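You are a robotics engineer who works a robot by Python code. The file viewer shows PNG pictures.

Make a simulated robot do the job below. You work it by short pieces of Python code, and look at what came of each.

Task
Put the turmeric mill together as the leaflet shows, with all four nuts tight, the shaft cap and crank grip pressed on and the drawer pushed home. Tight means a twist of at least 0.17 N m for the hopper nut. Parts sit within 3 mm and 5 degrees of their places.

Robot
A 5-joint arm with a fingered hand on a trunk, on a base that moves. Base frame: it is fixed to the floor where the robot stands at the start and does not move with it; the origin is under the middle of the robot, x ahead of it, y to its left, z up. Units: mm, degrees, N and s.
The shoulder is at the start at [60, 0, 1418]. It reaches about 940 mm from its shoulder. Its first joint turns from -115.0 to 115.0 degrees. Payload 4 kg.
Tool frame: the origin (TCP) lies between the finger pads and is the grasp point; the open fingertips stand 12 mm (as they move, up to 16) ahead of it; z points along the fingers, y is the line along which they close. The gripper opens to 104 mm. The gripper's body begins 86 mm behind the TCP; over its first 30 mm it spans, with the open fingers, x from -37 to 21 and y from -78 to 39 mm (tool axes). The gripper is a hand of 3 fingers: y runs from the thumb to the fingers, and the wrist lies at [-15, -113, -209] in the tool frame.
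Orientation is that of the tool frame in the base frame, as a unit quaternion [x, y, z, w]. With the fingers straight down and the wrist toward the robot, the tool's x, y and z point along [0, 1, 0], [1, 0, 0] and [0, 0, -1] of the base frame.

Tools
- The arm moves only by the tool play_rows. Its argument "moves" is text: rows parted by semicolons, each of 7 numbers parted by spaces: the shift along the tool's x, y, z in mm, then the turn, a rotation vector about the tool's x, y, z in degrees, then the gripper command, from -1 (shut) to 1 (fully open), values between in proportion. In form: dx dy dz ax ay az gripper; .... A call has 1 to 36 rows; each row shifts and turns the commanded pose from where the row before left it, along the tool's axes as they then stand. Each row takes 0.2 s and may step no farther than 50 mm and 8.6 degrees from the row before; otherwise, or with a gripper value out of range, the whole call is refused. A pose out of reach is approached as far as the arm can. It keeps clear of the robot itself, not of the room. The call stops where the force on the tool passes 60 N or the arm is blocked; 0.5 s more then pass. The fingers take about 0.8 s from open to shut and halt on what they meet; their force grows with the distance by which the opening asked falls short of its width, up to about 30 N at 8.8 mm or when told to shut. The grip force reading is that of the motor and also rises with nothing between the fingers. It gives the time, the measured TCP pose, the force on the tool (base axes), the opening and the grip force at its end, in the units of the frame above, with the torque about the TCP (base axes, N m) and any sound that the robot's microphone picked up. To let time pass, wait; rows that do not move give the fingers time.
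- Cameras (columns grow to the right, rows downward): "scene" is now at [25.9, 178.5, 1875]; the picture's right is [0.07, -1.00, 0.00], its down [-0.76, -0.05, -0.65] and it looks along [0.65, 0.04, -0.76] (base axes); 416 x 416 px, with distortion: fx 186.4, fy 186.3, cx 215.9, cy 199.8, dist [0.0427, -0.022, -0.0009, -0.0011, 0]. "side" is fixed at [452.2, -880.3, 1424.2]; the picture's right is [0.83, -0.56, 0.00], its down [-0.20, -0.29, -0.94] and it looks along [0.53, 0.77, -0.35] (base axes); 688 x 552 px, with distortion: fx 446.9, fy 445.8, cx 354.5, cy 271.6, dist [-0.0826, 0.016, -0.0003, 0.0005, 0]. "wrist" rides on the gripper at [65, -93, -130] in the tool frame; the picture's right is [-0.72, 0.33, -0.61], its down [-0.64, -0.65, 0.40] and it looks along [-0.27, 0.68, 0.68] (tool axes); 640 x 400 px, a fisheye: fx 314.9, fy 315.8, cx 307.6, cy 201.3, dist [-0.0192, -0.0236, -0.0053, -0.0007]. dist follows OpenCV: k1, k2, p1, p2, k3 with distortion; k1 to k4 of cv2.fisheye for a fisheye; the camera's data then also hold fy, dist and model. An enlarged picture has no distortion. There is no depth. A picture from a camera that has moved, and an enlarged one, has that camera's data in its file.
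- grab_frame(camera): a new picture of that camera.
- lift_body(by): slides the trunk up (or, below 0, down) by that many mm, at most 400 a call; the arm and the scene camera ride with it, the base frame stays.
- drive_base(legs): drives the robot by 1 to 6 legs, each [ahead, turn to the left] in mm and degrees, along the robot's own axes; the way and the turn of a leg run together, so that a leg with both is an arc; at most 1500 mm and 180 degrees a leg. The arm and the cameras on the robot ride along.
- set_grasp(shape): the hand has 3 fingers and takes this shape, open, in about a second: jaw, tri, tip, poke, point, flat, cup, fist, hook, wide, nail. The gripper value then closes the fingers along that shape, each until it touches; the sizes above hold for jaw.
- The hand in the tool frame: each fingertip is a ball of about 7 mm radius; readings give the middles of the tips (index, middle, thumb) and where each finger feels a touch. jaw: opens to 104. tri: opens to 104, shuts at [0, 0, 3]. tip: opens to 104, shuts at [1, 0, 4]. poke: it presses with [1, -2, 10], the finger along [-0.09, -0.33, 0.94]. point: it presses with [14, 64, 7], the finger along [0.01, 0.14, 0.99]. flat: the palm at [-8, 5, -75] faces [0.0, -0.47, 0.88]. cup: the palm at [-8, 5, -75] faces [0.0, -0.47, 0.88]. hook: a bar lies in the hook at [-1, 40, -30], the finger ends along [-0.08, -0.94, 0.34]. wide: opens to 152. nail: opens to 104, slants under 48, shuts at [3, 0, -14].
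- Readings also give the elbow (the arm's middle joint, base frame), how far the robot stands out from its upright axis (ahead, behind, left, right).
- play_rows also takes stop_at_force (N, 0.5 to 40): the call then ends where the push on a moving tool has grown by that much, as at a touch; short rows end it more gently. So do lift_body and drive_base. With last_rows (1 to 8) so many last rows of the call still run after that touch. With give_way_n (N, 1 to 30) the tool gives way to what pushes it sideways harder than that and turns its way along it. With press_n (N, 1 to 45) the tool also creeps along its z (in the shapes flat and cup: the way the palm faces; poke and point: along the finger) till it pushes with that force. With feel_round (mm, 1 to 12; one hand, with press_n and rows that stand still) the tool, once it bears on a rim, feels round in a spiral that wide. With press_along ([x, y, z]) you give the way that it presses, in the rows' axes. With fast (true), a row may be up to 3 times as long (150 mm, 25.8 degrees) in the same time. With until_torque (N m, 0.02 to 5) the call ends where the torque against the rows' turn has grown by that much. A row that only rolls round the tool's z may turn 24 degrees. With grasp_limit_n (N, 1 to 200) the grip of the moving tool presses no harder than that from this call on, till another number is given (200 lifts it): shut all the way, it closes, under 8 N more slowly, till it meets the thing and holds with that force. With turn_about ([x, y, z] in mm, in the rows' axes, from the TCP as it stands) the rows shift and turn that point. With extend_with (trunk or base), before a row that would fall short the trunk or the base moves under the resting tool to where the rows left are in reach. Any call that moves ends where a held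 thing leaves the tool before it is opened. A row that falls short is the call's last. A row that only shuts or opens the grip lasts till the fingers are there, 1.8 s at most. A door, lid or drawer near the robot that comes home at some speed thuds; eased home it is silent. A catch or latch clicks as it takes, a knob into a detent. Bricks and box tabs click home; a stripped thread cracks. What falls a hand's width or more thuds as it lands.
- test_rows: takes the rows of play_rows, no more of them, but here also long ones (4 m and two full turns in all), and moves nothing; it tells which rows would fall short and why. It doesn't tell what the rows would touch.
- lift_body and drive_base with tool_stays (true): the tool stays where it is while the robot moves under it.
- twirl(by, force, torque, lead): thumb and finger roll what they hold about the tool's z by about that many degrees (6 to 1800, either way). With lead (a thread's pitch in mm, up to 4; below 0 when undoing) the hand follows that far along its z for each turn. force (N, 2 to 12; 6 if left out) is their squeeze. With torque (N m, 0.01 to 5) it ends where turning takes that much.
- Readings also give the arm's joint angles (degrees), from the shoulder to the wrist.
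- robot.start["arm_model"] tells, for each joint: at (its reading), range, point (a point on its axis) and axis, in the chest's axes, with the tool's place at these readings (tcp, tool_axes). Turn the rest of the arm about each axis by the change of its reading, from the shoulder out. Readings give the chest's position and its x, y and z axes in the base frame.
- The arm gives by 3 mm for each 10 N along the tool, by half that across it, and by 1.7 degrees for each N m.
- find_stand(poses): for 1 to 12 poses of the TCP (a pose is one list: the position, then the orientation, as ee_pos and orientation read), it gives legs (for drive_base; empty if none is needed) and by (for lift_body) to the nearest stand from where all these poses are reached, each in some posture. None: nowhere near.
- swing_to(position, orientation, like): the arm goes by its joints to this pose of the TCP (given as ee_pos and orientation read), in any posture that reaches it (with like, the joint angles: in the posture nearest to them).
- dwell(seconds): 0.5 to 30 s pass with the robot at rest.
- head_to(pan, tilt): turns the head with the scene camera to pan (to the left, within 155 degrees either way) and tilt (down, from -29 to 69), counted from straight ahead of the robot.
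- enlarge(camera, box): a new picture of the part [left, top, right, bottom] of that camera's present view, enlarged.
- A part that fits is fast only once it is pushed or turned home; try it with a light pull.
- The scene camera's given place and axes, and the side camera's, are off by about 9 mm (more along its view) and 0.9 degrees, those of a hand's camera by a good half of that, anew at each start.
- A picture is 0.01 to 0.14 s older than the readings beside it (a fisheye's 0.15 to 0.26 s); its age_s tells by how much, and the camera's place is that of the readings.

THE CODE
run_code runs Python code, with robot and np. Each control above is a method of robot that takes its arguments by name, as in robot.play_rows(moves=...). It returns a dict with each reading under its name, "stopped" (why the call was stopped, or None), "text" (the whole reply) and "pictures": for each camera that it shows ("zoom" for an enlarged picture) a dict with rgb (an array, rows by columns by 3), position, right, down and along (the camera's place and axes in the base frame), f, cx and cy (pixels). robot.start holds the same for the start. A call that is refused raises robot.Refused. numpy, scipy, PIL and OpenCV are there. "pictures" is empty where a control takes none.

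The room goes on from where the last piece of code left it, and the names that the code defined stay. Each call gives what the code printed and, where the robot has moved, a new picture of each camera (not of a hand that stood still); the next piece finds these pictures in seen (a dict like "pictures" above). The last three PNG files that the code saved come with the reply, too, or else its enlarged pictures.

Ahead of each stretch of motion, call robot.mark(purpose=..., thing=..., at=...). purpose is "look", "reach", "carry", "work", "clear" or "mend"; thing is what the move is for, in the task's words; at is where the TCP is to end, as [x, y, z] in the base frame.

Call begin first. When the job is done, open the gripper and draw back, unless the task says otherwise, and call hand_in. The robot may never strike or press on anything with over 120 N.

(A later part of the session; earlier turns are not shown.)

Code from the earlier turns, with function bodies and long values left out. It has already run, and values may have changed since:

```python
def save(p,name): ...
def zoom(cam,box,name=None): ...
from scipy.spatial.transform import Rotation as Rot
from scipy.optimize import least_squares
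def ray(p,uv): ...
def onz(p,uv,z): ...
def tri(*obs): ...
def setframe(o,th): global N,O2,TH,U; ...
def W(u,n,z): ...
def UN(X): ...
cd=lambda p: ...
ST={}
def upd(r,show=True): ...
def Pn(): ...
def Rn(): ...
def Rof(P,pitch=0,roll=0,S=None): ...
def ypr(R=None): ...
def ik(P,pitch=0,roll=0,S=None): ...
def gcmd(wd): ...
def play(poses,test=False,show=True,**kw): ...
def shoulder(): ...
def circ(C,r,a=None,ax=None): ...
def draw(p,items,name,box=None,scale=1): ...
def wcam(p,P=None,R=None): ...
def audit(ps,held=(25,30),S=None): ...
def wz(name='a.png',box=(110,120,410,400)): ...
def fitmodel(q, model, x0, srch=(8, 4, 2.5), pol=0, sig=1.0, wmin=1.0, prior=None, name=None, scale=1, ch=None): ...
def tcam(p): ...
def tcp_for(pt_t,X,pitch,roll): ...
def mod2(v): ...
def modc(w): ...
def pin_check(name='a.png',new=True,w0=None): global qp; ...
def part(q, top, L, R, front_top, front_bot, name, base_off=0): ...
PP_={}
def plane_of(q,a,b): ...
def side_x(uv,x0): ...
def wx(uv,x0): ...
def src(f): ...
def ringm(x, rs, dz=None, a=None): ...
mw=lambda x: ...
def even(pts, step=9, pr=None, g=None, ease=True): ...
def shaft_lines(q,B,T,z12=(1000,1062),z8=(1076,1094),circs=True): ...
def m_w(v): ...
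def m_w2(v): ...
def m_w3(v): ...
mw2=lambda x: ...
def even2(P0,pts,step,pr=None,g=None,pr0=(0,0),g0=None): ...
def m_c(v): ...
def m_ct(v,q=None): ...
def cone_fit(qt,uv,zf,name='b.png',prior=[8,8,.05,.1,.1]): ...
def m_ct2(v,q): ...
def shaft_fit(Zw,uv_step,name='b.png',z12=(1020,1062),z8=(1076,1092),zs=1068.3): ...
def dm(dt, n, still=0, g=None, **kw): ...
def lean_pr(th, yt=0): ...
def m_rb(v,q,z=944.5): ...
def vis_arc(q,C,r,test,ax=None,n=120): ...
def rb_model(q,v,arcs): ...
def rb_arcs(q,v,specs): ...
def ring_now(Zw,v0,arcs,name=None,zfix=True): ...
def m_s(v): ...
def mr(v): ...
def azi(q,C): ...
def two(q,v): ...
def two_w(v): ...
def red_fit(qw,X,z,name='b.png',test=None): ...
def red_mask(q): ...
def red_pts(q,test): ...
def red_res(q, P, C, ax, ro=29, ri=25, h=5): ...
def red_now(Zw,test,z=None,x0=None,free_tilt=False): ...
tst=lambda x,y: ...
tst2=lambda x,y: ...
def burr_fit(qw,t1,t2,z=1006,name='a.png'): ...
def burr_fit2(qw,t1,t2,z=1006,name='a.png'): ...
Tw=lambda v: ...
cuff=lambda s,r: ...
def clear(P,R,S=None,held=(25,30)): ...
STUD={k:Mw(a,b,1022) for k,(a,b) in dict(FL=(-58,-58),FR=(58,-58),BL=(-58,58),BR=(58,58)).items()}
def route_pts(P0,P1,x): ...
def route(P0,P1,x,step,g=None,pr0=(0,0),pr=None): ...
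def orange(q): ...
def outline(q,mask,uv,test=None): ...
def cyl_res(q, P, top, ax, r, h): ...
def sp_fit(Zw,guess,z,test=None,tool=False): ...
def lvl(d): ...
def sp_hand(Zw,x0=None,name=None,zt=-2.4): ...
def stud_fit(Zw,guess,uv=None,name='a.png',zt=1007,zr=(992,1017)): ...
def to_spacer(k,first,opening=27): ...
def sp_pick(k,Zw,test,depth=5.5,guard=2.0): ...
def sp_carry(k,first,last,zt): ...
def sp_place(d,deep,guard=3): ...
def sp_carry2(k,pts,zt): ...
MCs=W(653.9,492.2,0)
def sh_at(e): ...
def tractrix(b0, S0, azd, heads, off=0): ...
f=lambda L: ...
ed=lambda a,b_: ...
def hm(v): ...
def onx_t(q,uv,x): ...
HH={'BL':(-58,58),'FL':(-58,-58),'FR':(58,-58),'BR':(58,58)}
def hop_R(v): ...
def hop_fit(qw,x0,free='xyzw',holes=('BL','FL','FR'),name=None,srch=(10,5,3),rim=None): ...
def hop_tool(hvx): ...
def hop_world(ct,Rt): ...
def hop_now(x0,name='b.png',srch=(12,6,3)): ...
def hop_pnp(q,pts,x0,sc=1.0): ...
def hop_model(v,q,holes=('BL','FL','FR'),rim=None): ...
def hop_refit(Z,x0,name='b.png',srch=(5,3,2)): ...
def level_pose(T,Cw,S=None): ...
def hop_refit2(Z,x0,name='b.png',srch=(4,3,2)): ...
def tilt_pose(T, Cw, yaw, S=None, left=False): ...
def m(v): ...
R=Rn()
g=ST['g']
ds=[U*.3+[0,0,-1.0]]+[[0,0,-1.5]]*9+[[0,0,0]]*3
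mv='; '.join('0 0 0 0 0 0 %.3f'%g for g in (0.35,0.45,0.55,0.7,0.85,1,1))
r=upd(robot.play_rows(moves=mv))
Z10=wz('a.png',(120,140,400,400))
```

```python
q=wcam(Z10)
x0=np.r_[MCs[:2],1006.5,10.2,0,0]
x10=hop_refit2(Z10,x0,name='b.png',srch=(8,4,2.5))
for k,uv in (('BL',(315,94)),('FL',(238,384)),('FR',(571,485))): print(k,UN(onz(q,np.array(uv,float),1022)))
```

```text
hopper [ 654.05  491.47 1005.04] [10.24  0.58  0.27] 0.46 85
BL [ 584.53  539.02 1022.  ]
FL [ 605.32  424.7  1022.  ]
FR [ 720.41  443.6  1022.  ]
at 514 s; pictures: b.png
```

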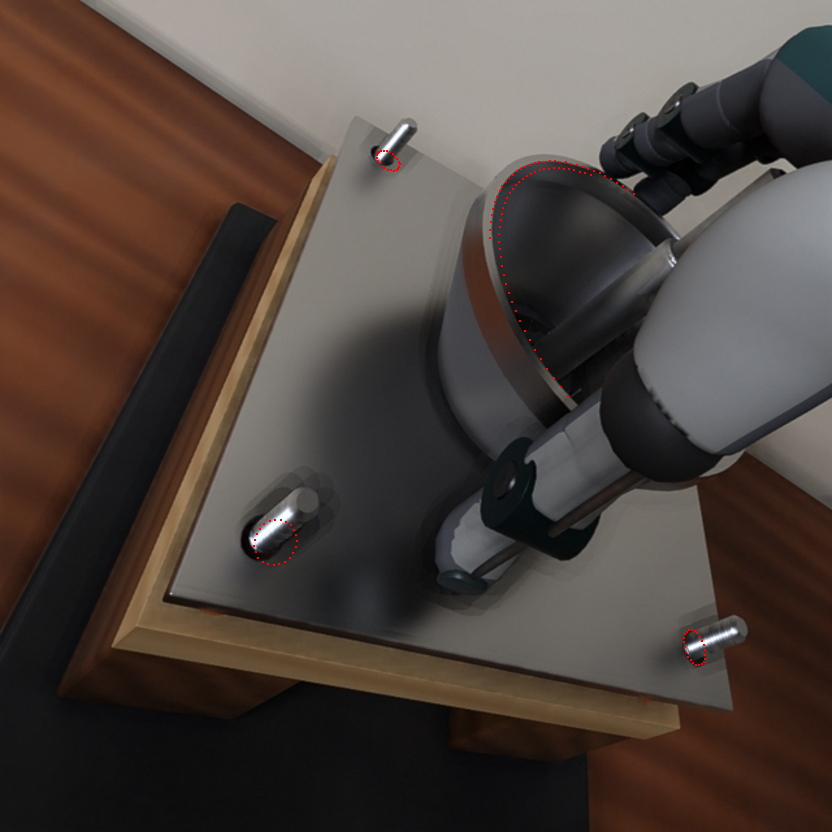

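```python
pts=[((-58,58,0),(296.5,119)),((-58,-58,0),(202,413)),((58,-58,0),(534,498))]
x1,e=hop_pnp(q,pts,x0,1.0); print(UN(x1[:3]),x1[3:],e)
x10=hop_refit2(Z10,x1,name='b.png',srch=(3,2))
```

```text
[ 652.02  490.53 1006.94] [ 9.67  1.14 -0.56] 8.037659426918253e-11
hopper [ 651.4   490.08 1006.7 ] [ 9.89  0.05 -0.14] 0.13 129
at 514 s; pictures: b.png
```

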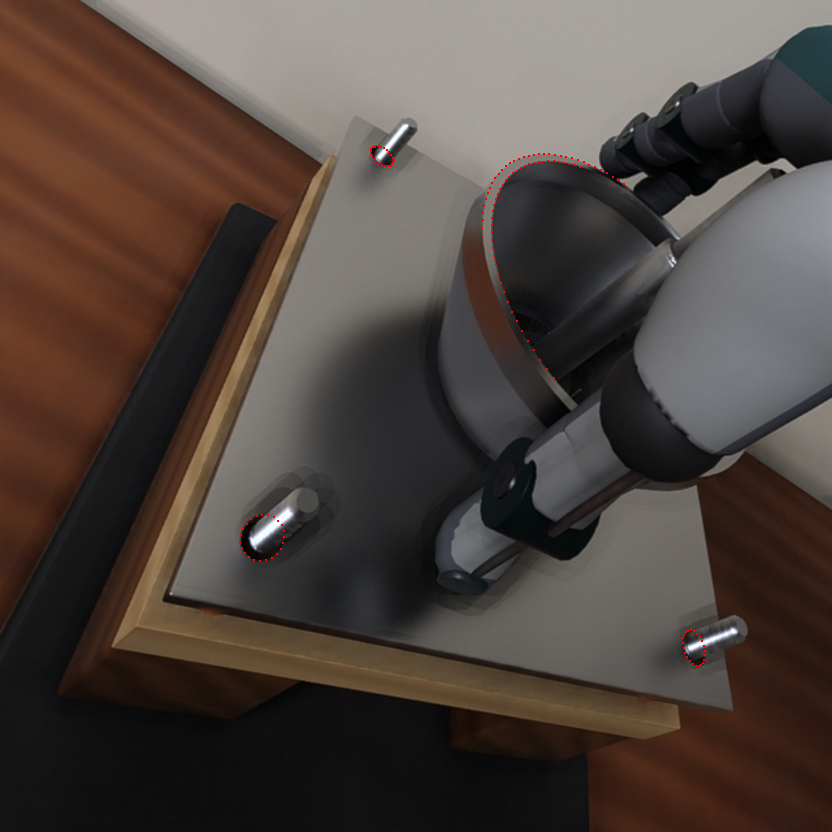

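```python
P0=Pn(); y=ypr()
ps=even([P0+[0,0,30],P0+[0,0,60],P0+[0,0,100]+U*10],step=16,pr=[(y[1],y[2]),(13,2.5),(5,1)])
audit(ps,(0,0))
r=play(ps+[ps[-1]]*2)
robot.mark(purpose='reach',thing='brass nut',at=[float(a) for a in np.r_[PP_['nut1'][:2],938]])
r=upd(robot.set_grasp(shape='tip')); ST['g']=1; print(r['fingertips'])
r=upd(robot.head_to(pan=-30,tilt=52))
Z11=wz('a.png',(110,120,410,400))
S=shoulder()
for k in ('nut1','nut2','nut3','nut4'):
    P=np.r_[PP_[k][:2],938]; print(k,UN(P),[clear(P,Rof(P,0,0,S+U*du),S+U*du,(0,0)) for du in (0,100,200,230)],ik(P)[1].round())
for k in STUD:
    P=np.r_[STUD[k][:2],1020]; print(k,UN(P),[(clear(P,Rof(P,0,0,S+U*du),S+U*du,(0,0)),ik(P,0,0,S+U*du)[1].round()) for du in (0,100,200)])
```

```text
rows 9 leaflet gap 16 wrist at [ 645.86  490.1  1042.94] D 561..594 wall 47
t517 P [1197.6   -7.2 1138.2] UN [ 656.79  488.94 1138.2 ] ypr [38.57  5.4   1.08] F [-0.3  0.3  0.6] w 101.9 g 0.0 stop None
t518 P [1197.7   -7.1 1138. ] UN [ 656.78  489.08 1138.  ] ypr [38.57  5.4   1.08] F [ 0.4 -0.2 -0.2] w 98.4 g 0.1 stop None
[[1.7, 57.9, 2.4], [-8.2, -4.4, -41.3], [1.0, -59.7, 1.9]]
t519 P [1197.7   -7.  1138. ] UN [ 656.7   489.15 1138.  ] ypr [38.57  5.4   1.08] F [ 0.4 -0.5 -0.4] w 98.3 g 0.2 stop None
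nut1 [1007.61  137.4   938.  ] [(97.6, 'cam'), (112.7, 'cam'), (134.0, 'cam'), (141.6, 'cam')] 435.0
nut2 [1089.4   185.42  938.  ] [(147.3, 'cam'), (153.6, 'cam'), (164.8, 'cam'), (169.4, 'cam')] 523.0
nut3 [1094.56  125.96  938.  ] [(165.6, 'cam'), (173.0, 'cam'), (185.7, 'cam'), (190.9, 'cam')] 489.0
nut4 [859.11 278.7  938.  ] [(-14.6, 'cam'), (-4.5, 'cam'), (6.1, 'cam'), (9.8, 'cam')] 469.0
FL [ 606.51  423.74 1020.  ] [((16.9, 'wrist'), np.float64(550.0)), ((19.7, 'wrist'), np.float64(563.0)), ((24.0, 'wrist'), np.float64(590.0))]
FR [ 720.78  443.72 1020.  ] [((28.9, 'wrist'), np.float64(574.0)), ((29.4, 'wrist'), np.float64(570.0)), ((31.8, 'wrist'), np.float64(580.0))]
BL [ 586.53  538.01 1020.  ] [((64.9, 'fore'), np.float64(665.0)), ((57.0, 'fore'), np.float64(678.0)), ((-999, 'reach'), np.float64(704.0))]
BR [ 700.8   557.99 1020.  ] [((54.4, 'fore'), np.float64(685.0)), ((55.5, 'fore'), np.float64(684.0)), ((38.6, 'fore'), np.float64(695.0))]
at 519 s; pictures: scene, wrist, side, a.png
```

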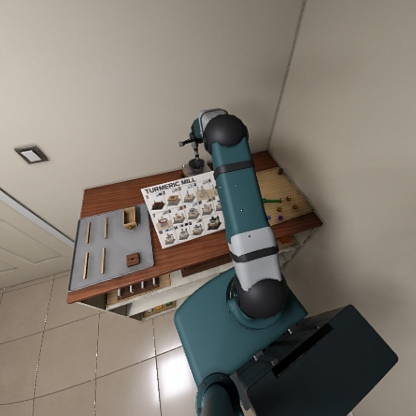

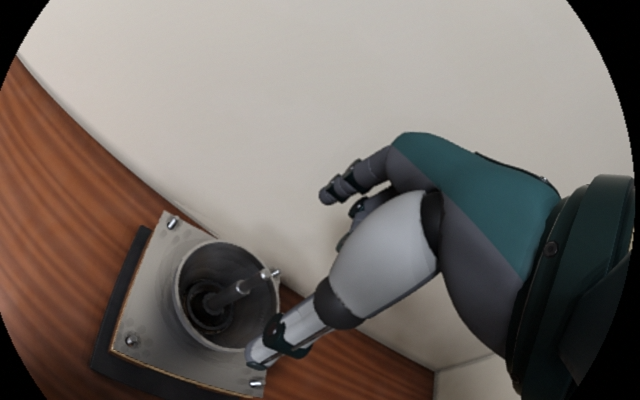

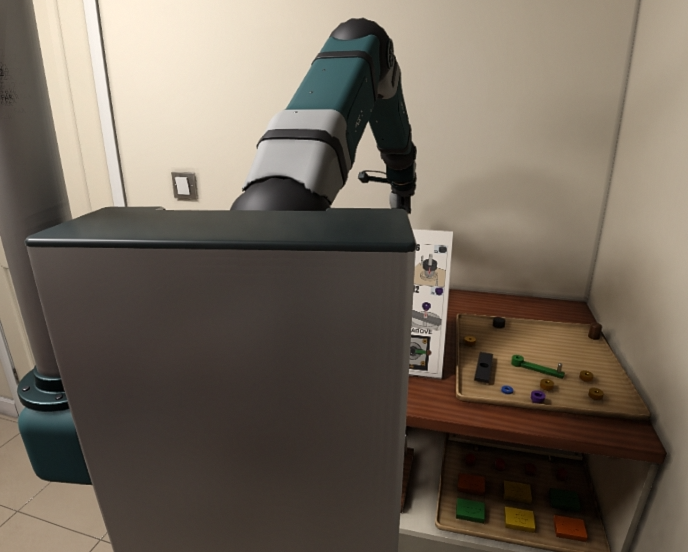

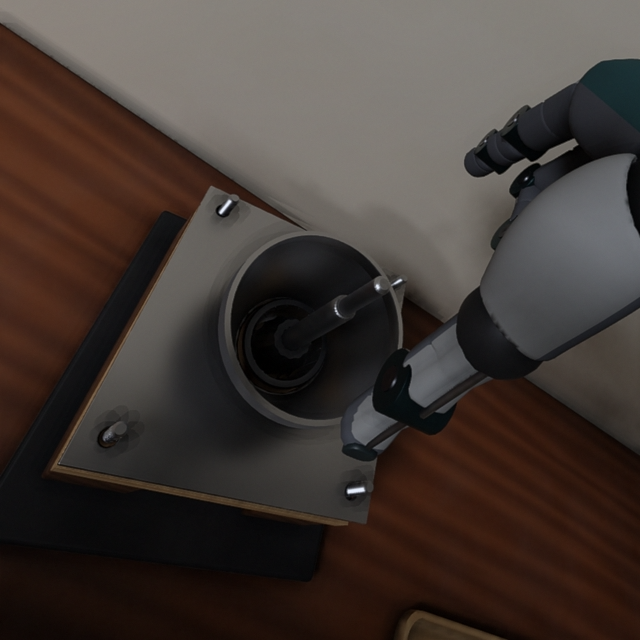

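```python
Pn1=np.r_[PP_['nut1'][:2],968]
ps=even([W(750,476,1132),W(865,445,1102),W(980,370,1045),W(1008,200,1005),Pn1+[0,0,12]+N*5,Pn1],step=30,g=[1,gcmd(46),gcmd(46),gcmd(46)])
ps+=[ps[-1]]*4
if audit(ps,(0,0)):
    r=play(ps); print(r['fingertips'])
    Z=wz('a.png',(150,180,370,400))
    z1=zoom('side',(490,270,630,410),'b.png')
```

```text
rows 27 leaflet gap 53 cam at [ 950.26  393.15 1060.16] D 425..606 wall 48
t525 P [1164.4 -502.7  968.2] UN [1008.62  138.46  968.2 ] ypr [-4.79 -0.16 -0.01] F [1.  0.7 0.3] w 46.5 g 0.1 stop None
[[-0.7, 28.9, 3.8], [-8.2, -4.2, -46.8], [0.2, -31.0, 3.2]]
at 525 s; pictures: scene, wrist, side, a.png, b.png
```

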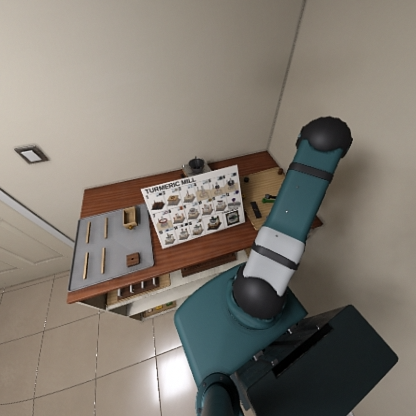

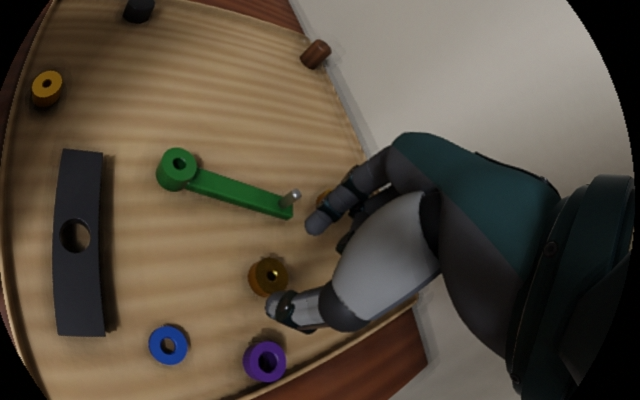

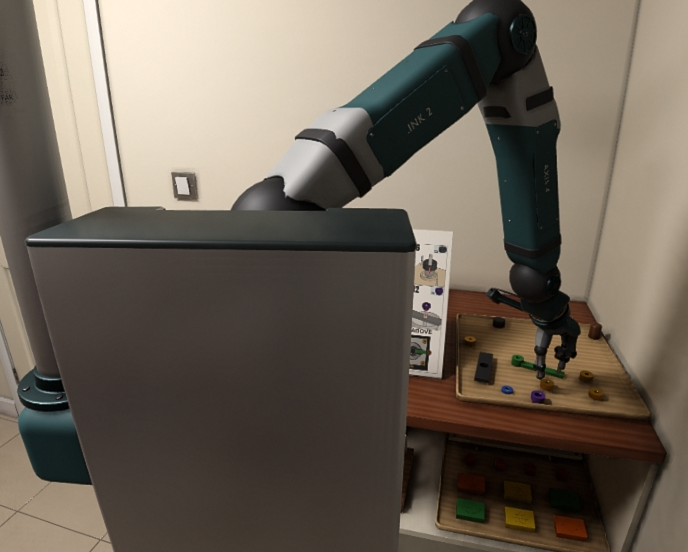

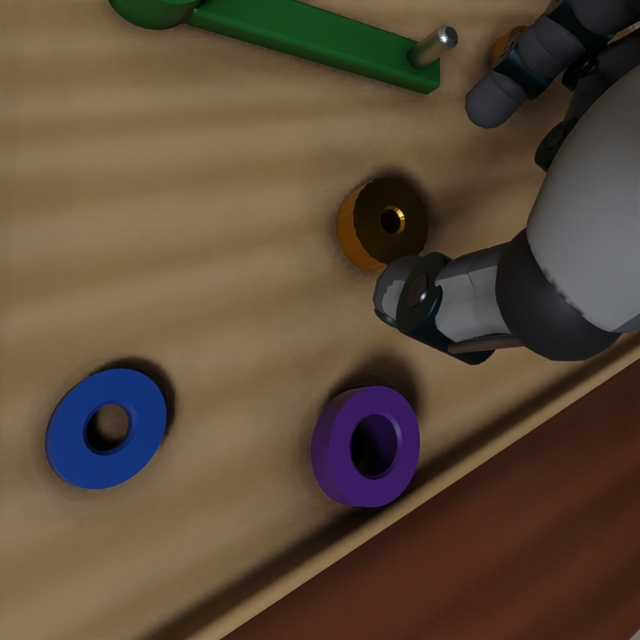

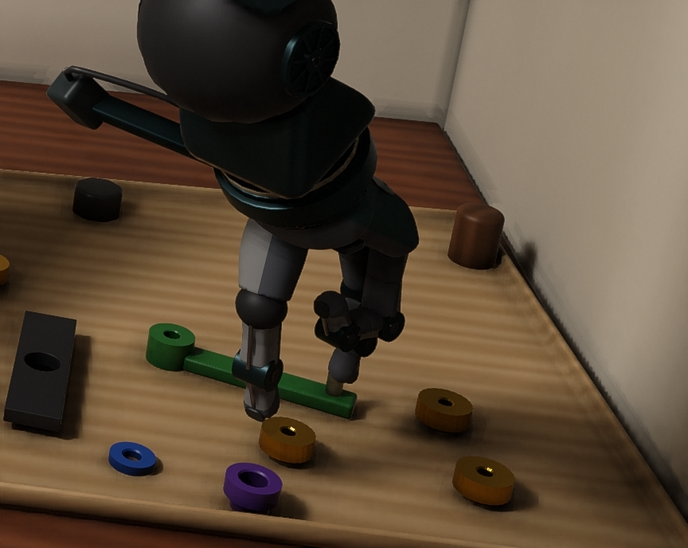

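```python
ZN=wz('a.png',(238,245,302,309))
TR={}
for k,bx in dict(bridge=(0,130,220,350),crank=(145,100,315,270),blue=(138,315,198,375),purple=(235,332,295,392),nut4=(15,58,79,122)).items():
    TR[k]=wz(None,bx)
save(TR['bridge'],'b.png'); save(TR['nut4'],'c.png')
```

```text
at 525 s; pictures: a.png, b.png, c.png
```

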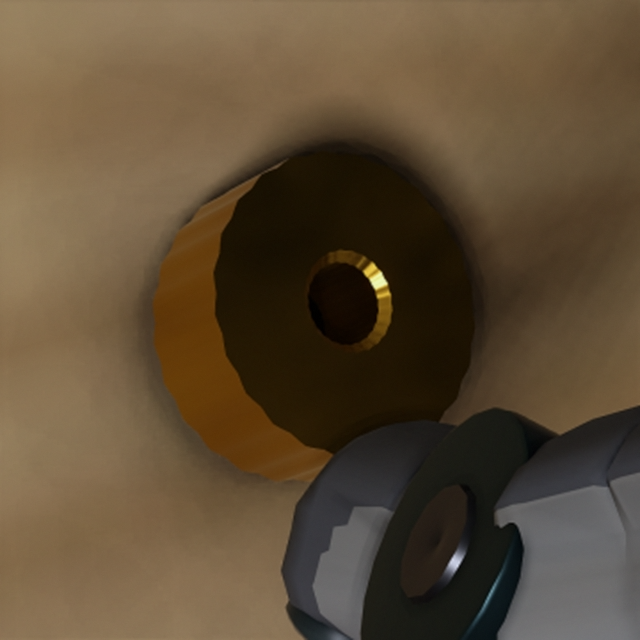

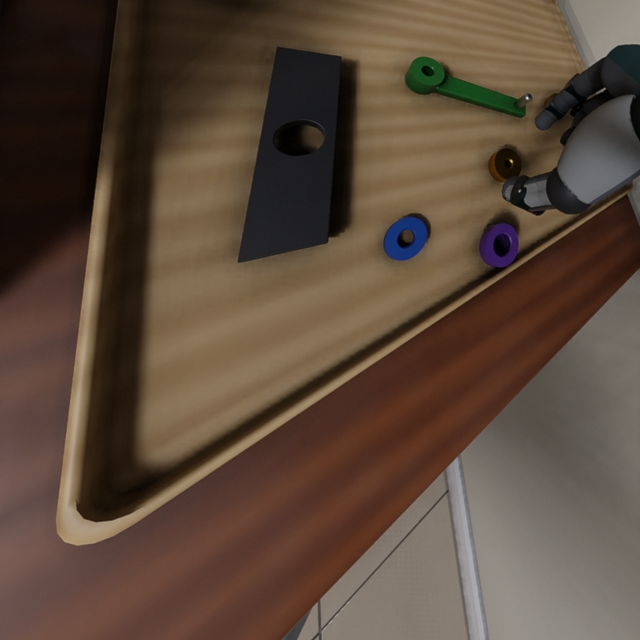

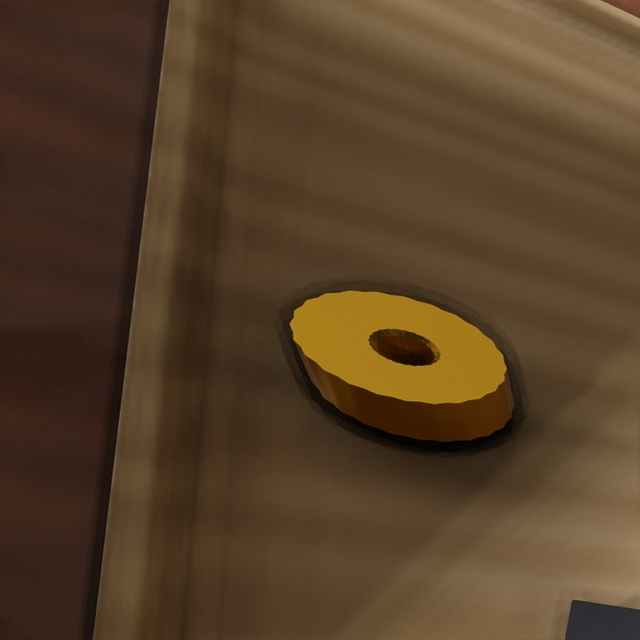

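```python
def nut_fit(Z,uv,z=938,test=lambda x,y:True,r0=12.9,name='a.png',hole=4.25,fix_r=False,srch=(10,6,4)):
    q=wcam(Z,*Z['T']); C=onz(q,np.array(uv,float),z)
    arcs=vis_arc(q,C,r0,test)
    def m(v):
        c=np.r_[v[:2],z]; return [circ(c,r0 if fix_r else v[2],a) for a in arcs]
    v,e,n=fitmodel(q,m,np.r_[C[:2],r0],srch=srch,sig=1.3)
    c=np.r_[v[:2],z]; print('nut',UN(c),'r',v[2].round(2),e,n,'tool',(Z['T'][1].T@(c-Z['T'][0])).round(2))
    if name: draw(q,[np.vstack(m(v)),circ(c,hole),circ(c-[0,0,10],v[2])],name)
    return c
c1=nut_fit(ZN,(350,300),test=lambda x,y:y<405 or x<300)
qs=cd(z1); print(tri((wcam(ZN),(350,300)),(qs,(288,431))), UN(tri((wcam(ZN),(350,300)),(qs,(288,431)))[0]))
```

```text
nut [1005.81  136.82  938.  ] r 12.69 0.74 83 tool [ 0.78 -3.07 30.21]
(array([1162.28, -502.57,  936.19]), [0.0, 0.0]) [1007.12  136.95  936.19]
at 525 s; pictures: a.png
```

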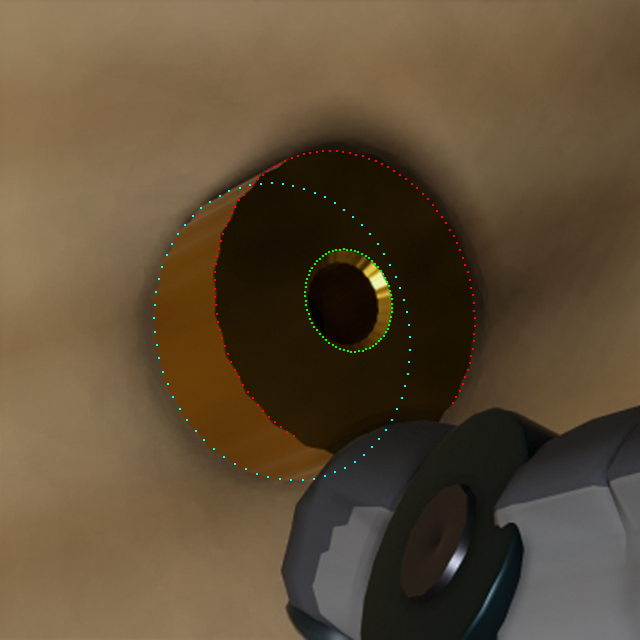

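```python
r=dm((0.1,-1.7,31),5,still=3,g=gcmd(38),stop_at_force=3)
ZN2=wz('a.png',(255,230,335,310))
```

```text
t527 P [1162.3 -503.9  939.2] UN [1008.14  136.09  939.2 ] ypr [-4.79 -0.16 -0.01] F [-0.1 -0.3  0.4] w 35.9 g 0.0 stop None
tips [[0.4, 25.4, 3.7], [-8.2, -4.2, -46.8], [-0.1, -27.1, 2.9]] touch None None
at 527 s; pictures: scene, wrist, side, a.png
```

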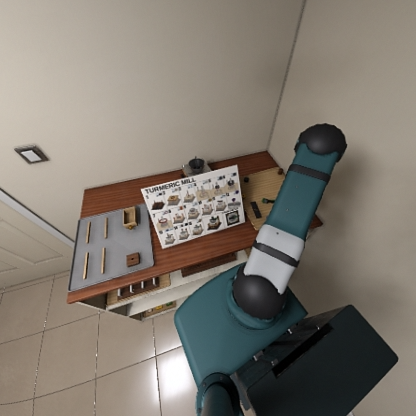

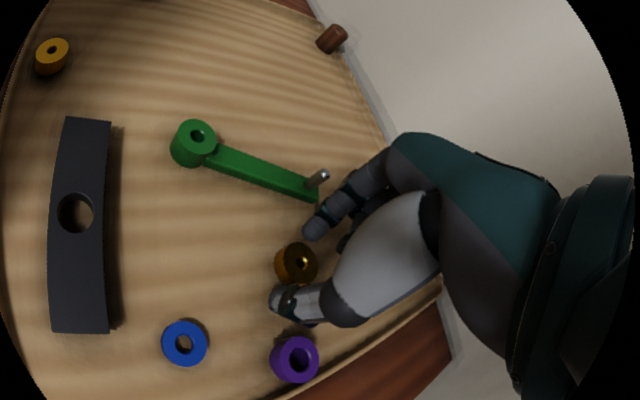

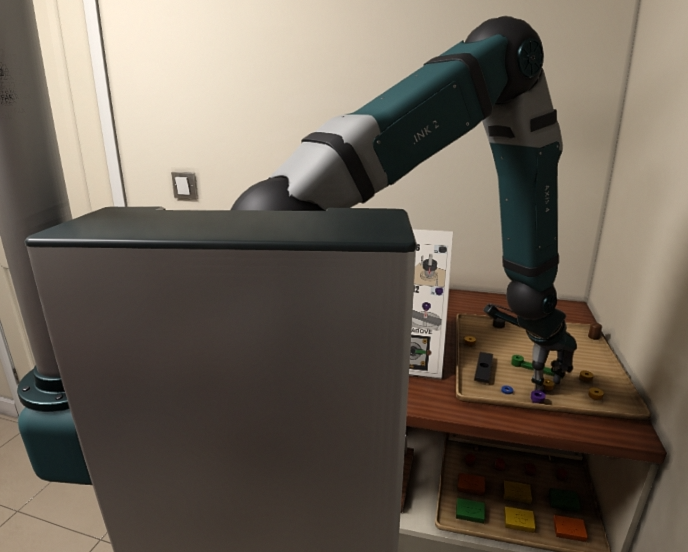

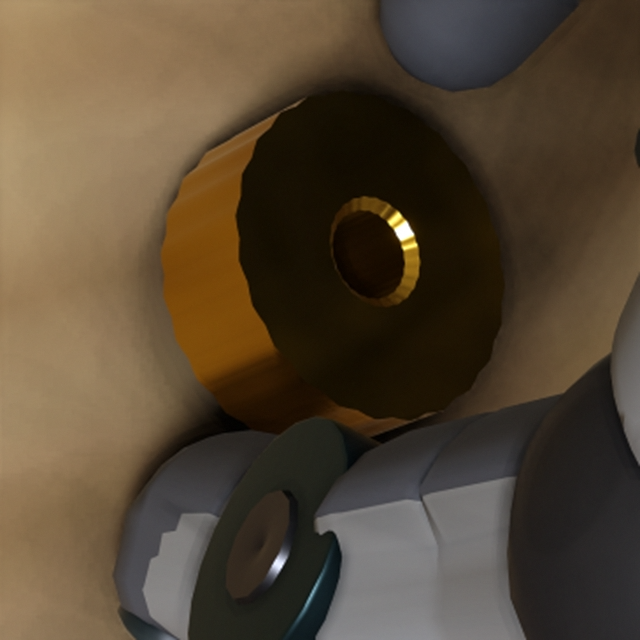

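```python
for z in (935,936,937,938):
    a=nut_fit(ZN,(350,300),z=z,test=lambda x,y:y<405 or x<300,name=None); b_=nut_fit(ZN2,(375,251),z=z,name='a.png',test=lambda x,y:y<410)
    print()
z2=zoom('side',(515,340,595,420),'b.png')
qs=cd(z2); tips=np.array(ST['fingertips'])
draw(qs,[Pn()+tips@Rn().T,circ(np.r_[b_[:2],936.5],13)],'b.png')
```

```text
nut [1007.91  137.15  935.  ] r 12.91 0.73 82 tool [-0.44 -1.32 33.2 ]
nut [1010.09  135.59  935.  ] r 13.09 0.99 99 tool [-1.71  1.07  4.2 ]

nut [1007.21  137.04  936.  ] r 12.84 0.73 82 tool [-0.04 -1.91 32.21]
nut [1009.23  135.45  936.  ] r 13.0 0.98 98 tool [-1.22  0.35  3.2 ]

nut [1006.51  136.93  937.  ] r 12.76 0.73 82 tool [ 0.37 -2.49 31.21]
nut [1008.37  135.31  937.  ] r 12.91 0.98 97 tool [-0.72 -0.38  2.2 ]

nut [1005.81  136.82  938.  ] r 12.69 0.74 83 tool [ 0.78 -3.07 30.21]
nut [1007.5   135.17  938.  ] r 12.82 0.98 97 tool [-0.22 -1.09  1.2 ]
at 527 s; pictures: a.png, b.png
```

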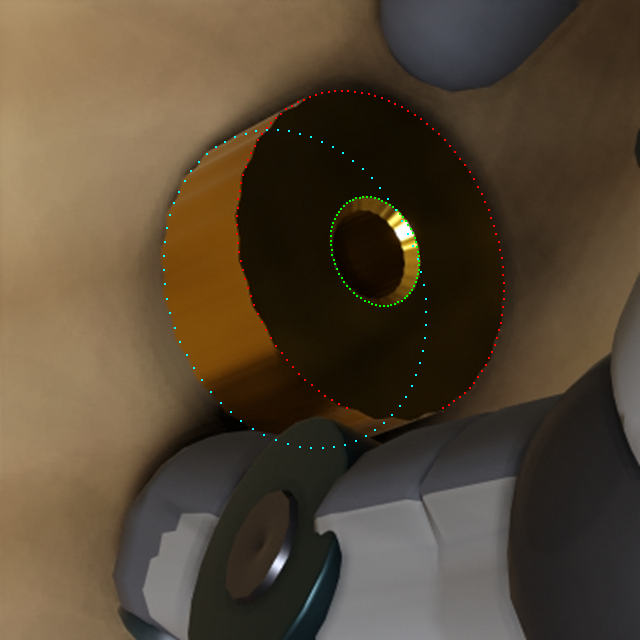

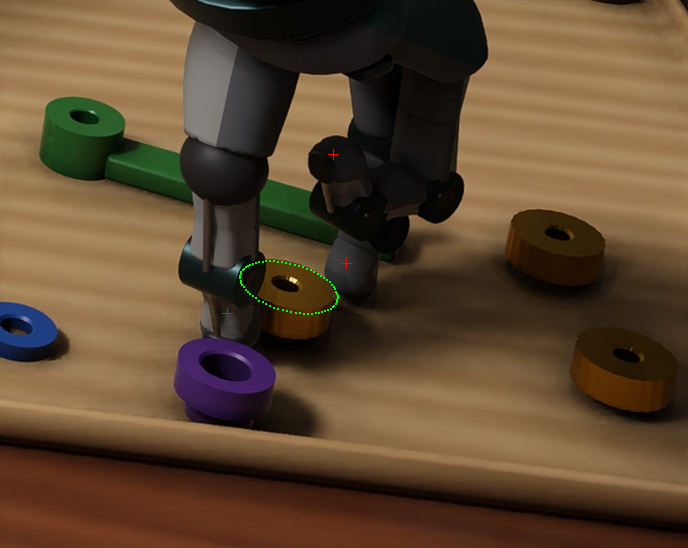

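```python
R=Rn(); g=ST['g']
r=upd(robot.play_rows(moves='-0.3 0 1.5 0 0 0 %.3f; 0 0 0 0 0 0 -1'%g,grasp_limit_n=5)); ST['g']=-1; print(r['fingertips'],r.get('touch'))
ZN3=wz('a.png',(255,230,335,310))
```

```text
t528 P [1164.3 -503.4  937.1] UN [1009.08  137.92  937.1 ] ypr [-5.06 -0.07 -0.14] F [0.  0.1 1.9] w 18.8 g 5.1 stop None
[[-0.4, 16.1, 4.1], [-9.4, -4.6, -49.7], [-0.2, -18.3, 3.0]] [[1.4, 12.9, 7.3], None, [2.2, -14.0, 2.5]]
at 528 s; pictures: scene, wrist, side, a.png
```

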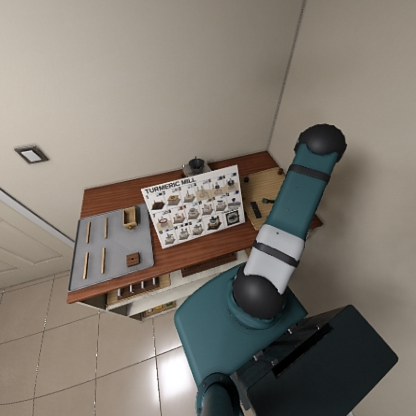

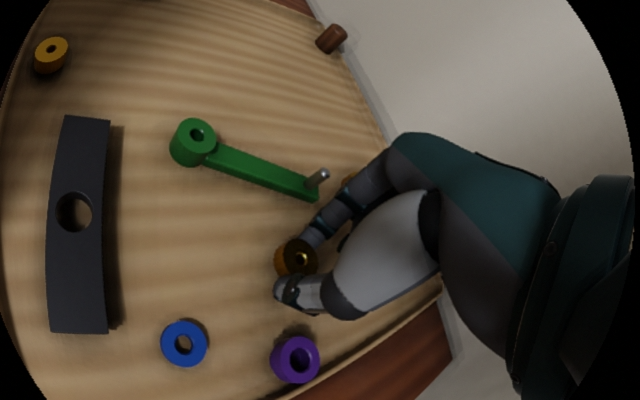

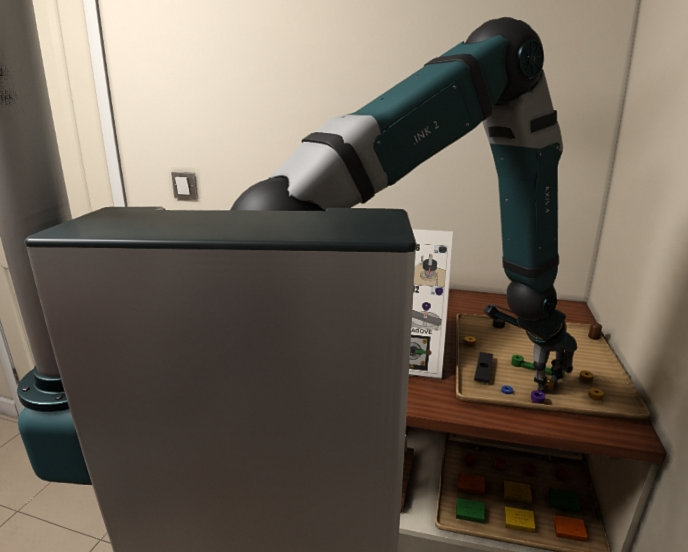

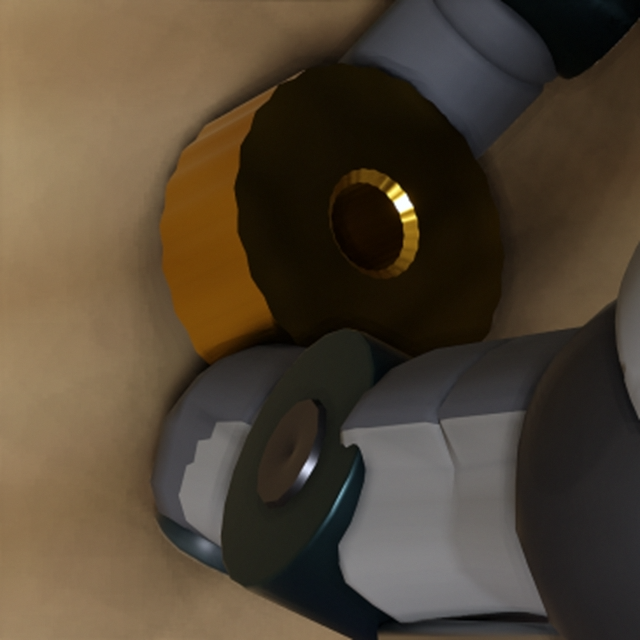

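```python
robot.mark(purpose='carry',thing='brass nut',at=[float(a) for a in np.r_[STUD['FR'][:2],1031]])
R=Rn(); mv='; '.join('%.3f %.3f %.3f 0 0 0 -1'%tuple(R.T@np.array([0,0,d])) for d in (3,6,8,9,9,0))
r=upd(robot.play_rows(moves=mv)); print(r['fingertips'],r.get('touch'))
ZN4=wz('a.png',(255,220,335,300))
z2=zoom('side',(515,335,595,415),'b.png')
```

```text
t530 P [1163.  -502.2  971.4] UN [1007.32  137.73  971.4 ] ypr [-5.06 -0.07 -0.14] F [-0.8  0.2  0.1] w 16.9 g 3.1 stop None
[[-0.1, 16.2, 5.3], [-7.7, -4.2, -53.9], [-0.2, -18.3, 3.0]] [[1.8, 10.9, 4.6], None, [2.3, -13.0, 2.8]]
at 530 s; pictures: scene, wrist, side, a.png, b.png
```

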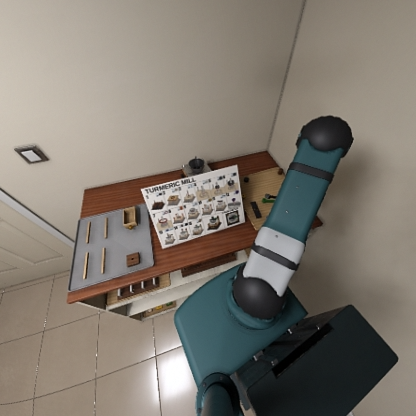

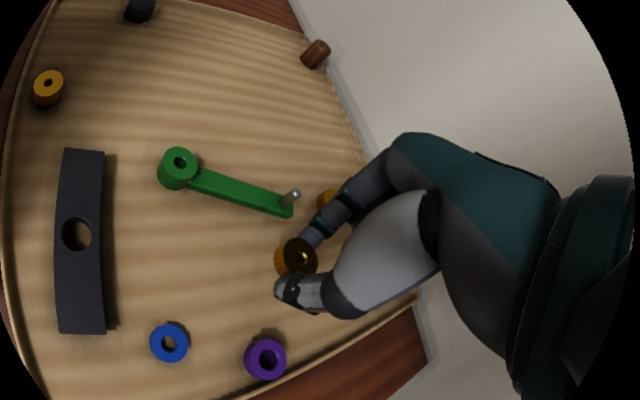

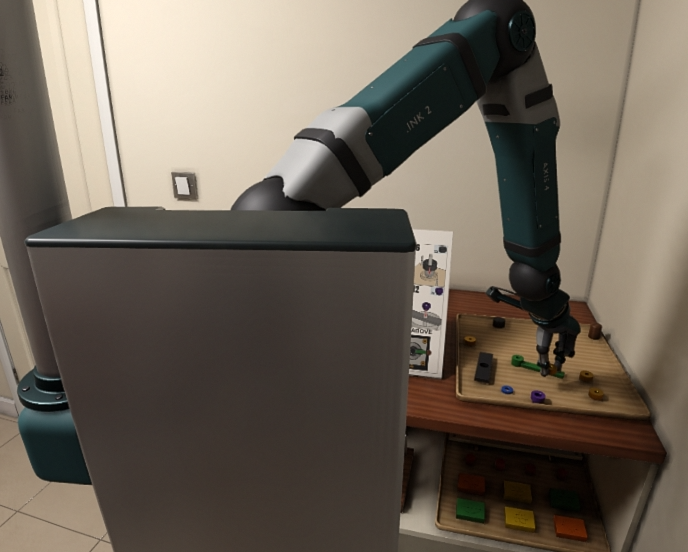

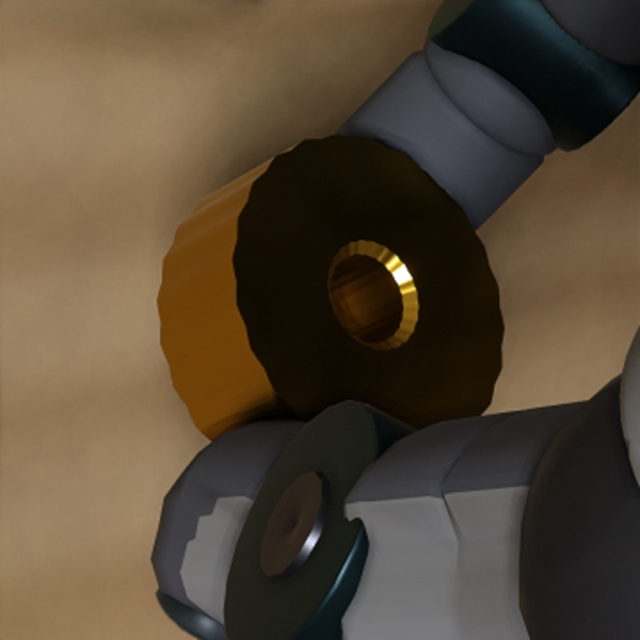

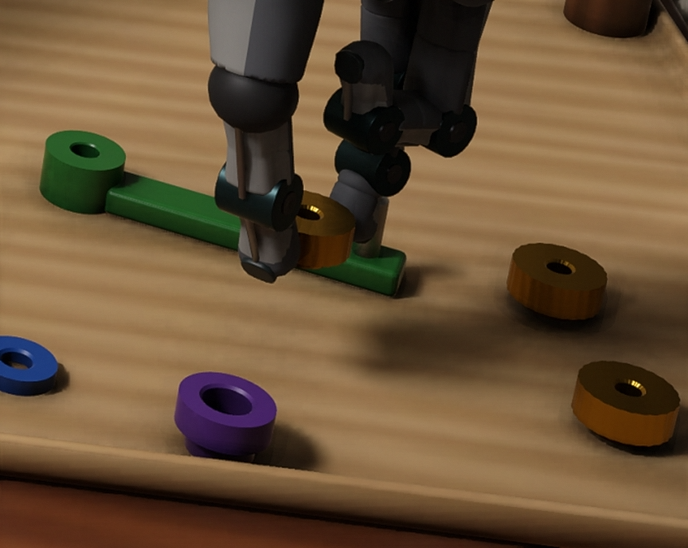

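```python
def nut_tool(Z,uv,z0=0.0,top_test=lambda x,y:y<395,bot_test=lambda x,y:y<410 and x<230,name='a.png',r0=12.85,srch=(10,6,4),tilt=True):
    q=tcam(Z); d=ray(q,np.array(uv,float)); C=q['position']+d*(z0-q['position'][2])/d[2]
    e1,e2=np.array([1.,0,0]),np.array([0,1.,0])
    at=vis_arc(q,C,r0,top_test,(e1,e2)); 
    w=q['position']-C; a0=np.degrees(np.arctan2(w[1],w[0]))
    ab=[a for a in vis_arc(q,C+[0,0,10],r0,bot_test,(e1,e2))]
    ab=[a[np.abs((a-a0+180)%360-180)<80] for a in ab]; ab=[a for a in ab if len(a)>3]
    def fr(v):
        R=Rot.from_rotvec(np.radians([v[3],v[4],0])).as_matrix(); return R
    def m(v):
        R=fr(v); ax=(R[:,0],R[:,1]); c=v[:3]
        return [circ(c,r0,a,ax) for a in at]+[circ(c+R[:,2]*10,r0,a,ax) for a in ab]+[circ(c,4.15,np.linspace(0,360,30),ax)]
    v,e,n=fitmodel(q,m,np.r_[C,0,0],srch=srch,sig=1.3,name=name,prior=None if tilt else [1e3,1e3,1e3,.01,.01])
    R=fr(v); print('top',v[:3].round(2),'tilt',v[3:].round(1),'bottom',(v[:3]+R[:,2]*13.5).round(2),e,n); return v[:3],R[:,2]
nt=nut_tool(ZN4,(374,295))
```

```text
top [1.41 0.75 0.49] tilt [0.8 0.1] bottom [ 1.44  0.55 13.99] 1.05 139
at 530 s; pictures: a.png
```

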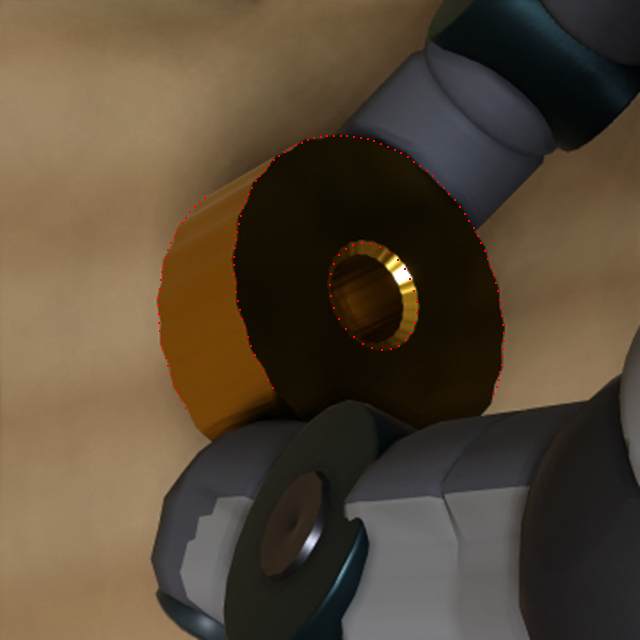

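```python
nt=nut_tool(ZN4,(374,295),r0=12.68,name=None)
nb=nt[0]+np.array([0,0,13.5])
Pt=tcp_for(nb,W(720.8,444.2,1040),0,0); print(UN(Pt))
ps=even([W(1005,200,1005),W(975,365,1045),W(865,443,1078),np.r_[Pt[:2],1070]+U*25,Pt],step=20)
ps+=[ps[-1]]*4
if audit(ps,(15,15)):
    r=play(ps); print(r['fingertips'],r.get('touch'))
    Z=wz('a.png',(225,220,345,340))
```

```text
top [ 2.08 -0.16 -0.79] tilt [ 0.6 -0.1] bottom [ 2.05 -0.31 12.71] 1.0 138
[ 722.88  444.07 1052.71]
rows 33 leaflet gap 46 cam at [ 952.27  383.69 1053.88] D 428..601 wall 85
t536 P [1207.1  -87.8 1052.5] UN [ 723.8   443.16 1052.5 ] ypr [32.91  0.11 -0.33] F [ 0.3  0.  -0.5] w 16.8 g 2.3 stop None
[[-0.1, 16.2, 5.3], [-7.7, -4.2, -53.9], [-0.2, -18.3, 3.0]] [[2.1, 11.2, 4.8], None, [1.9, -13.0, 2.6]]
at 536 s; pictures: scene, wrist, side, a.png
```

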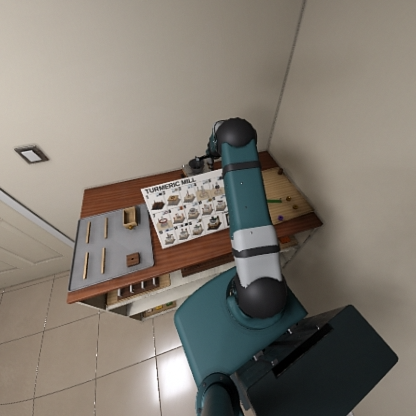

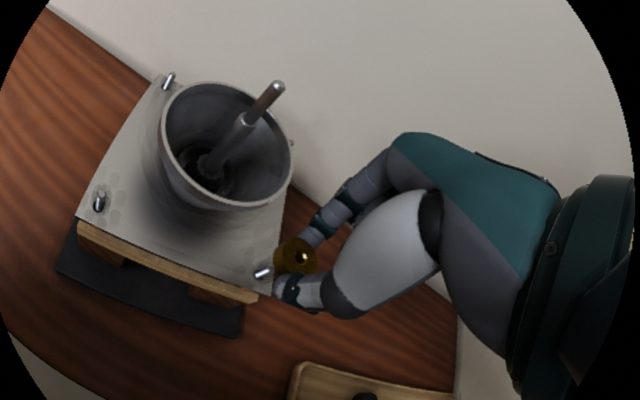

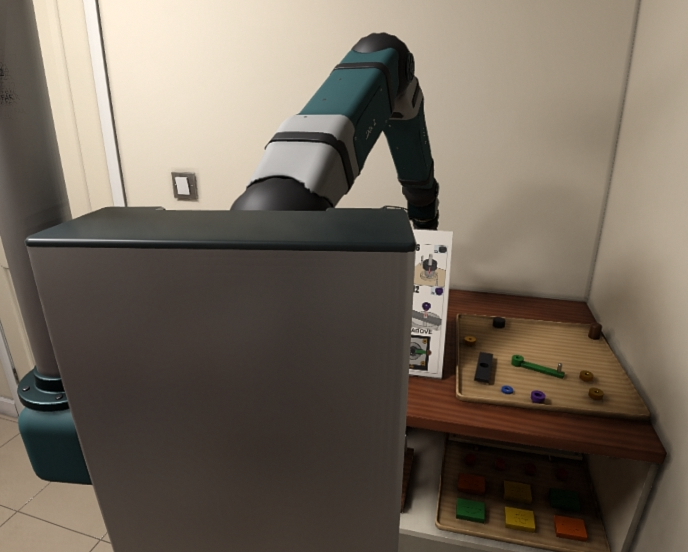

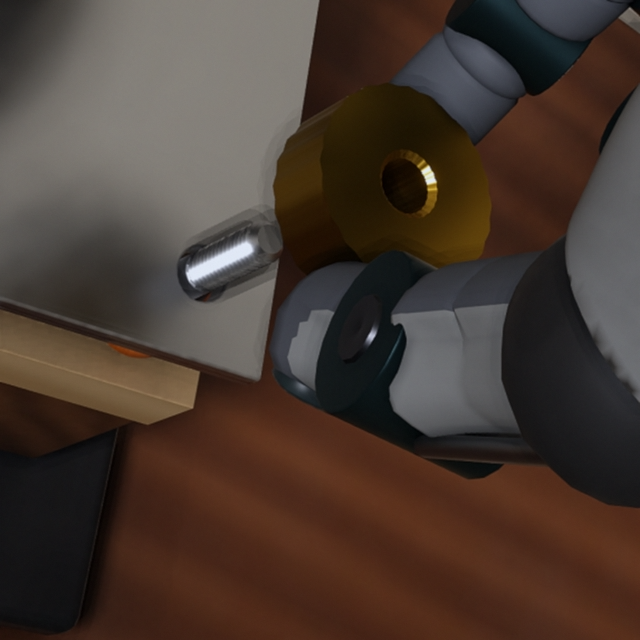

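```python
ZA=wz('a.png',(245,250,290,295)); ZB=wz('b.png',(80,178,120,218)); ZC=wz('c.png',(150,60,190,100))
ZN5=wz(None,(255,220,335,300)); nt=nut_tool(ZN5,(374,295),r0=12.68,name=None)
```

```text
top [ 2.48 -0.18 -0.82] tilt [ 1.1 -0.3] bottom [ 2.41 -0.43 12.68] 0.95 129
at 536 s; pictures: a.png, b.png, c.png
```

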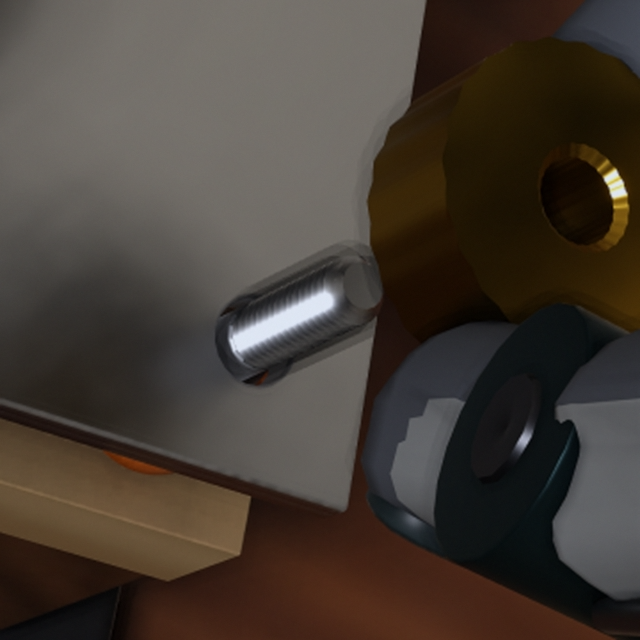

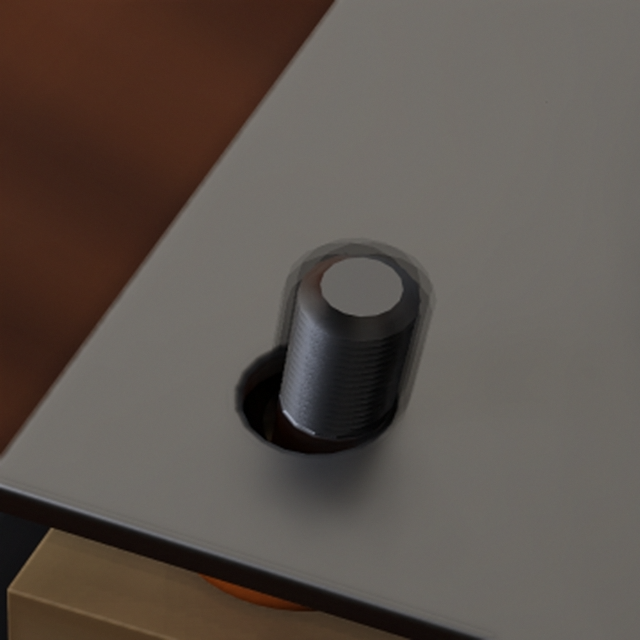

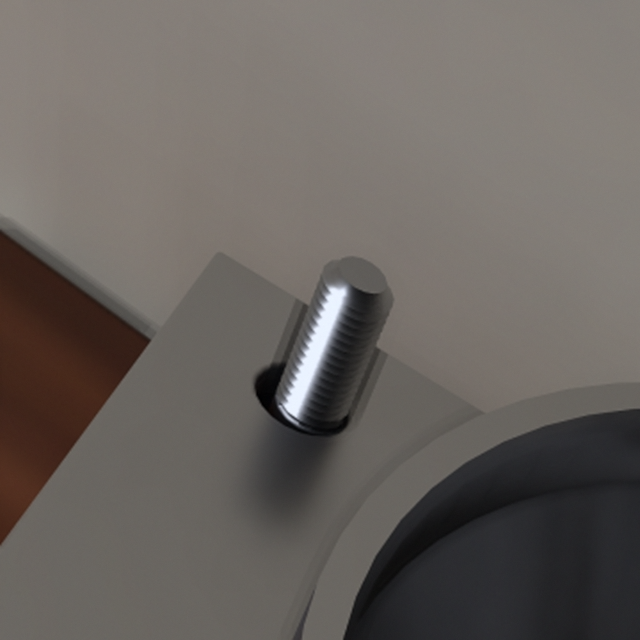

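```python
def studs_pnp(obs,zfix=None):
    def pts(v,k):
        a=np.radians(v[3]); ex=U*np.cos(a)+N*np.sin(a); ey=np.cross([0,0,1],ex); return np.r_[v[:2],v[2] if zfix is None else zfix]+ex*HH[k][0]+ey*HH[k][1]
    f=lambda v:np.concatenate([(onz(wcam(Z,*Z['T']),np.array(uv,float),pts(v,k)[2])-pts(v,k))[:2] for k,Z,uv in obs]+[[(v[3]-10.2)*.3]])
    s=least_squares(f,np.r_[MCs[:2],1022,10.2]); print('mill',UN(s.x[:3]),s.x[3].round(2),s.fun.round(2))
    return {k:onz(wcam(Z,*Z['T']),np.array(uv,float),pts(s.x,k)[2]) for k,Z,uv in obs},s.x
sp,mv_=studs_pnp([('FR',ZA,(362,285)),('FL',ZB,(362,286)),('BL',ZC,(362,275))])
nbw=Pn()+Rn()@(nt[0]+nt[1]*13.5)
print(UN(sp['FR']),'nut bottom',UN(nbw),'lvl',lvl(sp['FR']-nbw))
for z in (1021,1022,1023): print(z,lvl(onz(wcam(ZA),np.array([362,285.]),z)-nbw))
```

```text
mill [ 653.59  491.67 1022.75] 9.9 [ 0.06 -0.04 -0.04  0.11 -0.03 -0.07 -0.09]
[ 720.77  444.53 1022.75] nut bottom [ 721.41  443.09 1039.81] lvl [ 0.83  1.34 17.06]
1021 [ 0.13  2.42 18.81]
1022 [ 0.53  1.8  17.81]
1023 [ 0.93  1.19 16.81]
at 536 s; pictures: none, as the robot has not moved
```

```python
r=dm((0.8,1.35,15),4,still=3)
ZA=wz('a.png',(250,225,330,305)); ZB=wz('b.png',(70,160,130,220))
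nt=nut_tool(wz(None,(255,220,335,300)),(374,295),r0=12.68,name=None)
```

```text
t538 P [1207.4  -86.7 1037.9] UN [ 723.17  444.11 1037.9 ] ypr [33.15  0.06 -0.17] F [ 0.1 -0.3 -0.5] w 16.8 g 3.3 stop None
tips [[-0.1, 16.2, 5.3], [-7.7, -4.2, -53.9], [-0.2, -18.3, 3.0]] touch [[2.0, 10.6, 5.3], None, [1.4, -12.0, 2.7]] None
top [ 2.59 -0.19 -0.89] tilt [ 1.4 -0.8] bottom [ 2.41 -0.52 12.61] 0.95 138
at 538 s; pictures: scene, wrist, side, a.png, b.png
```

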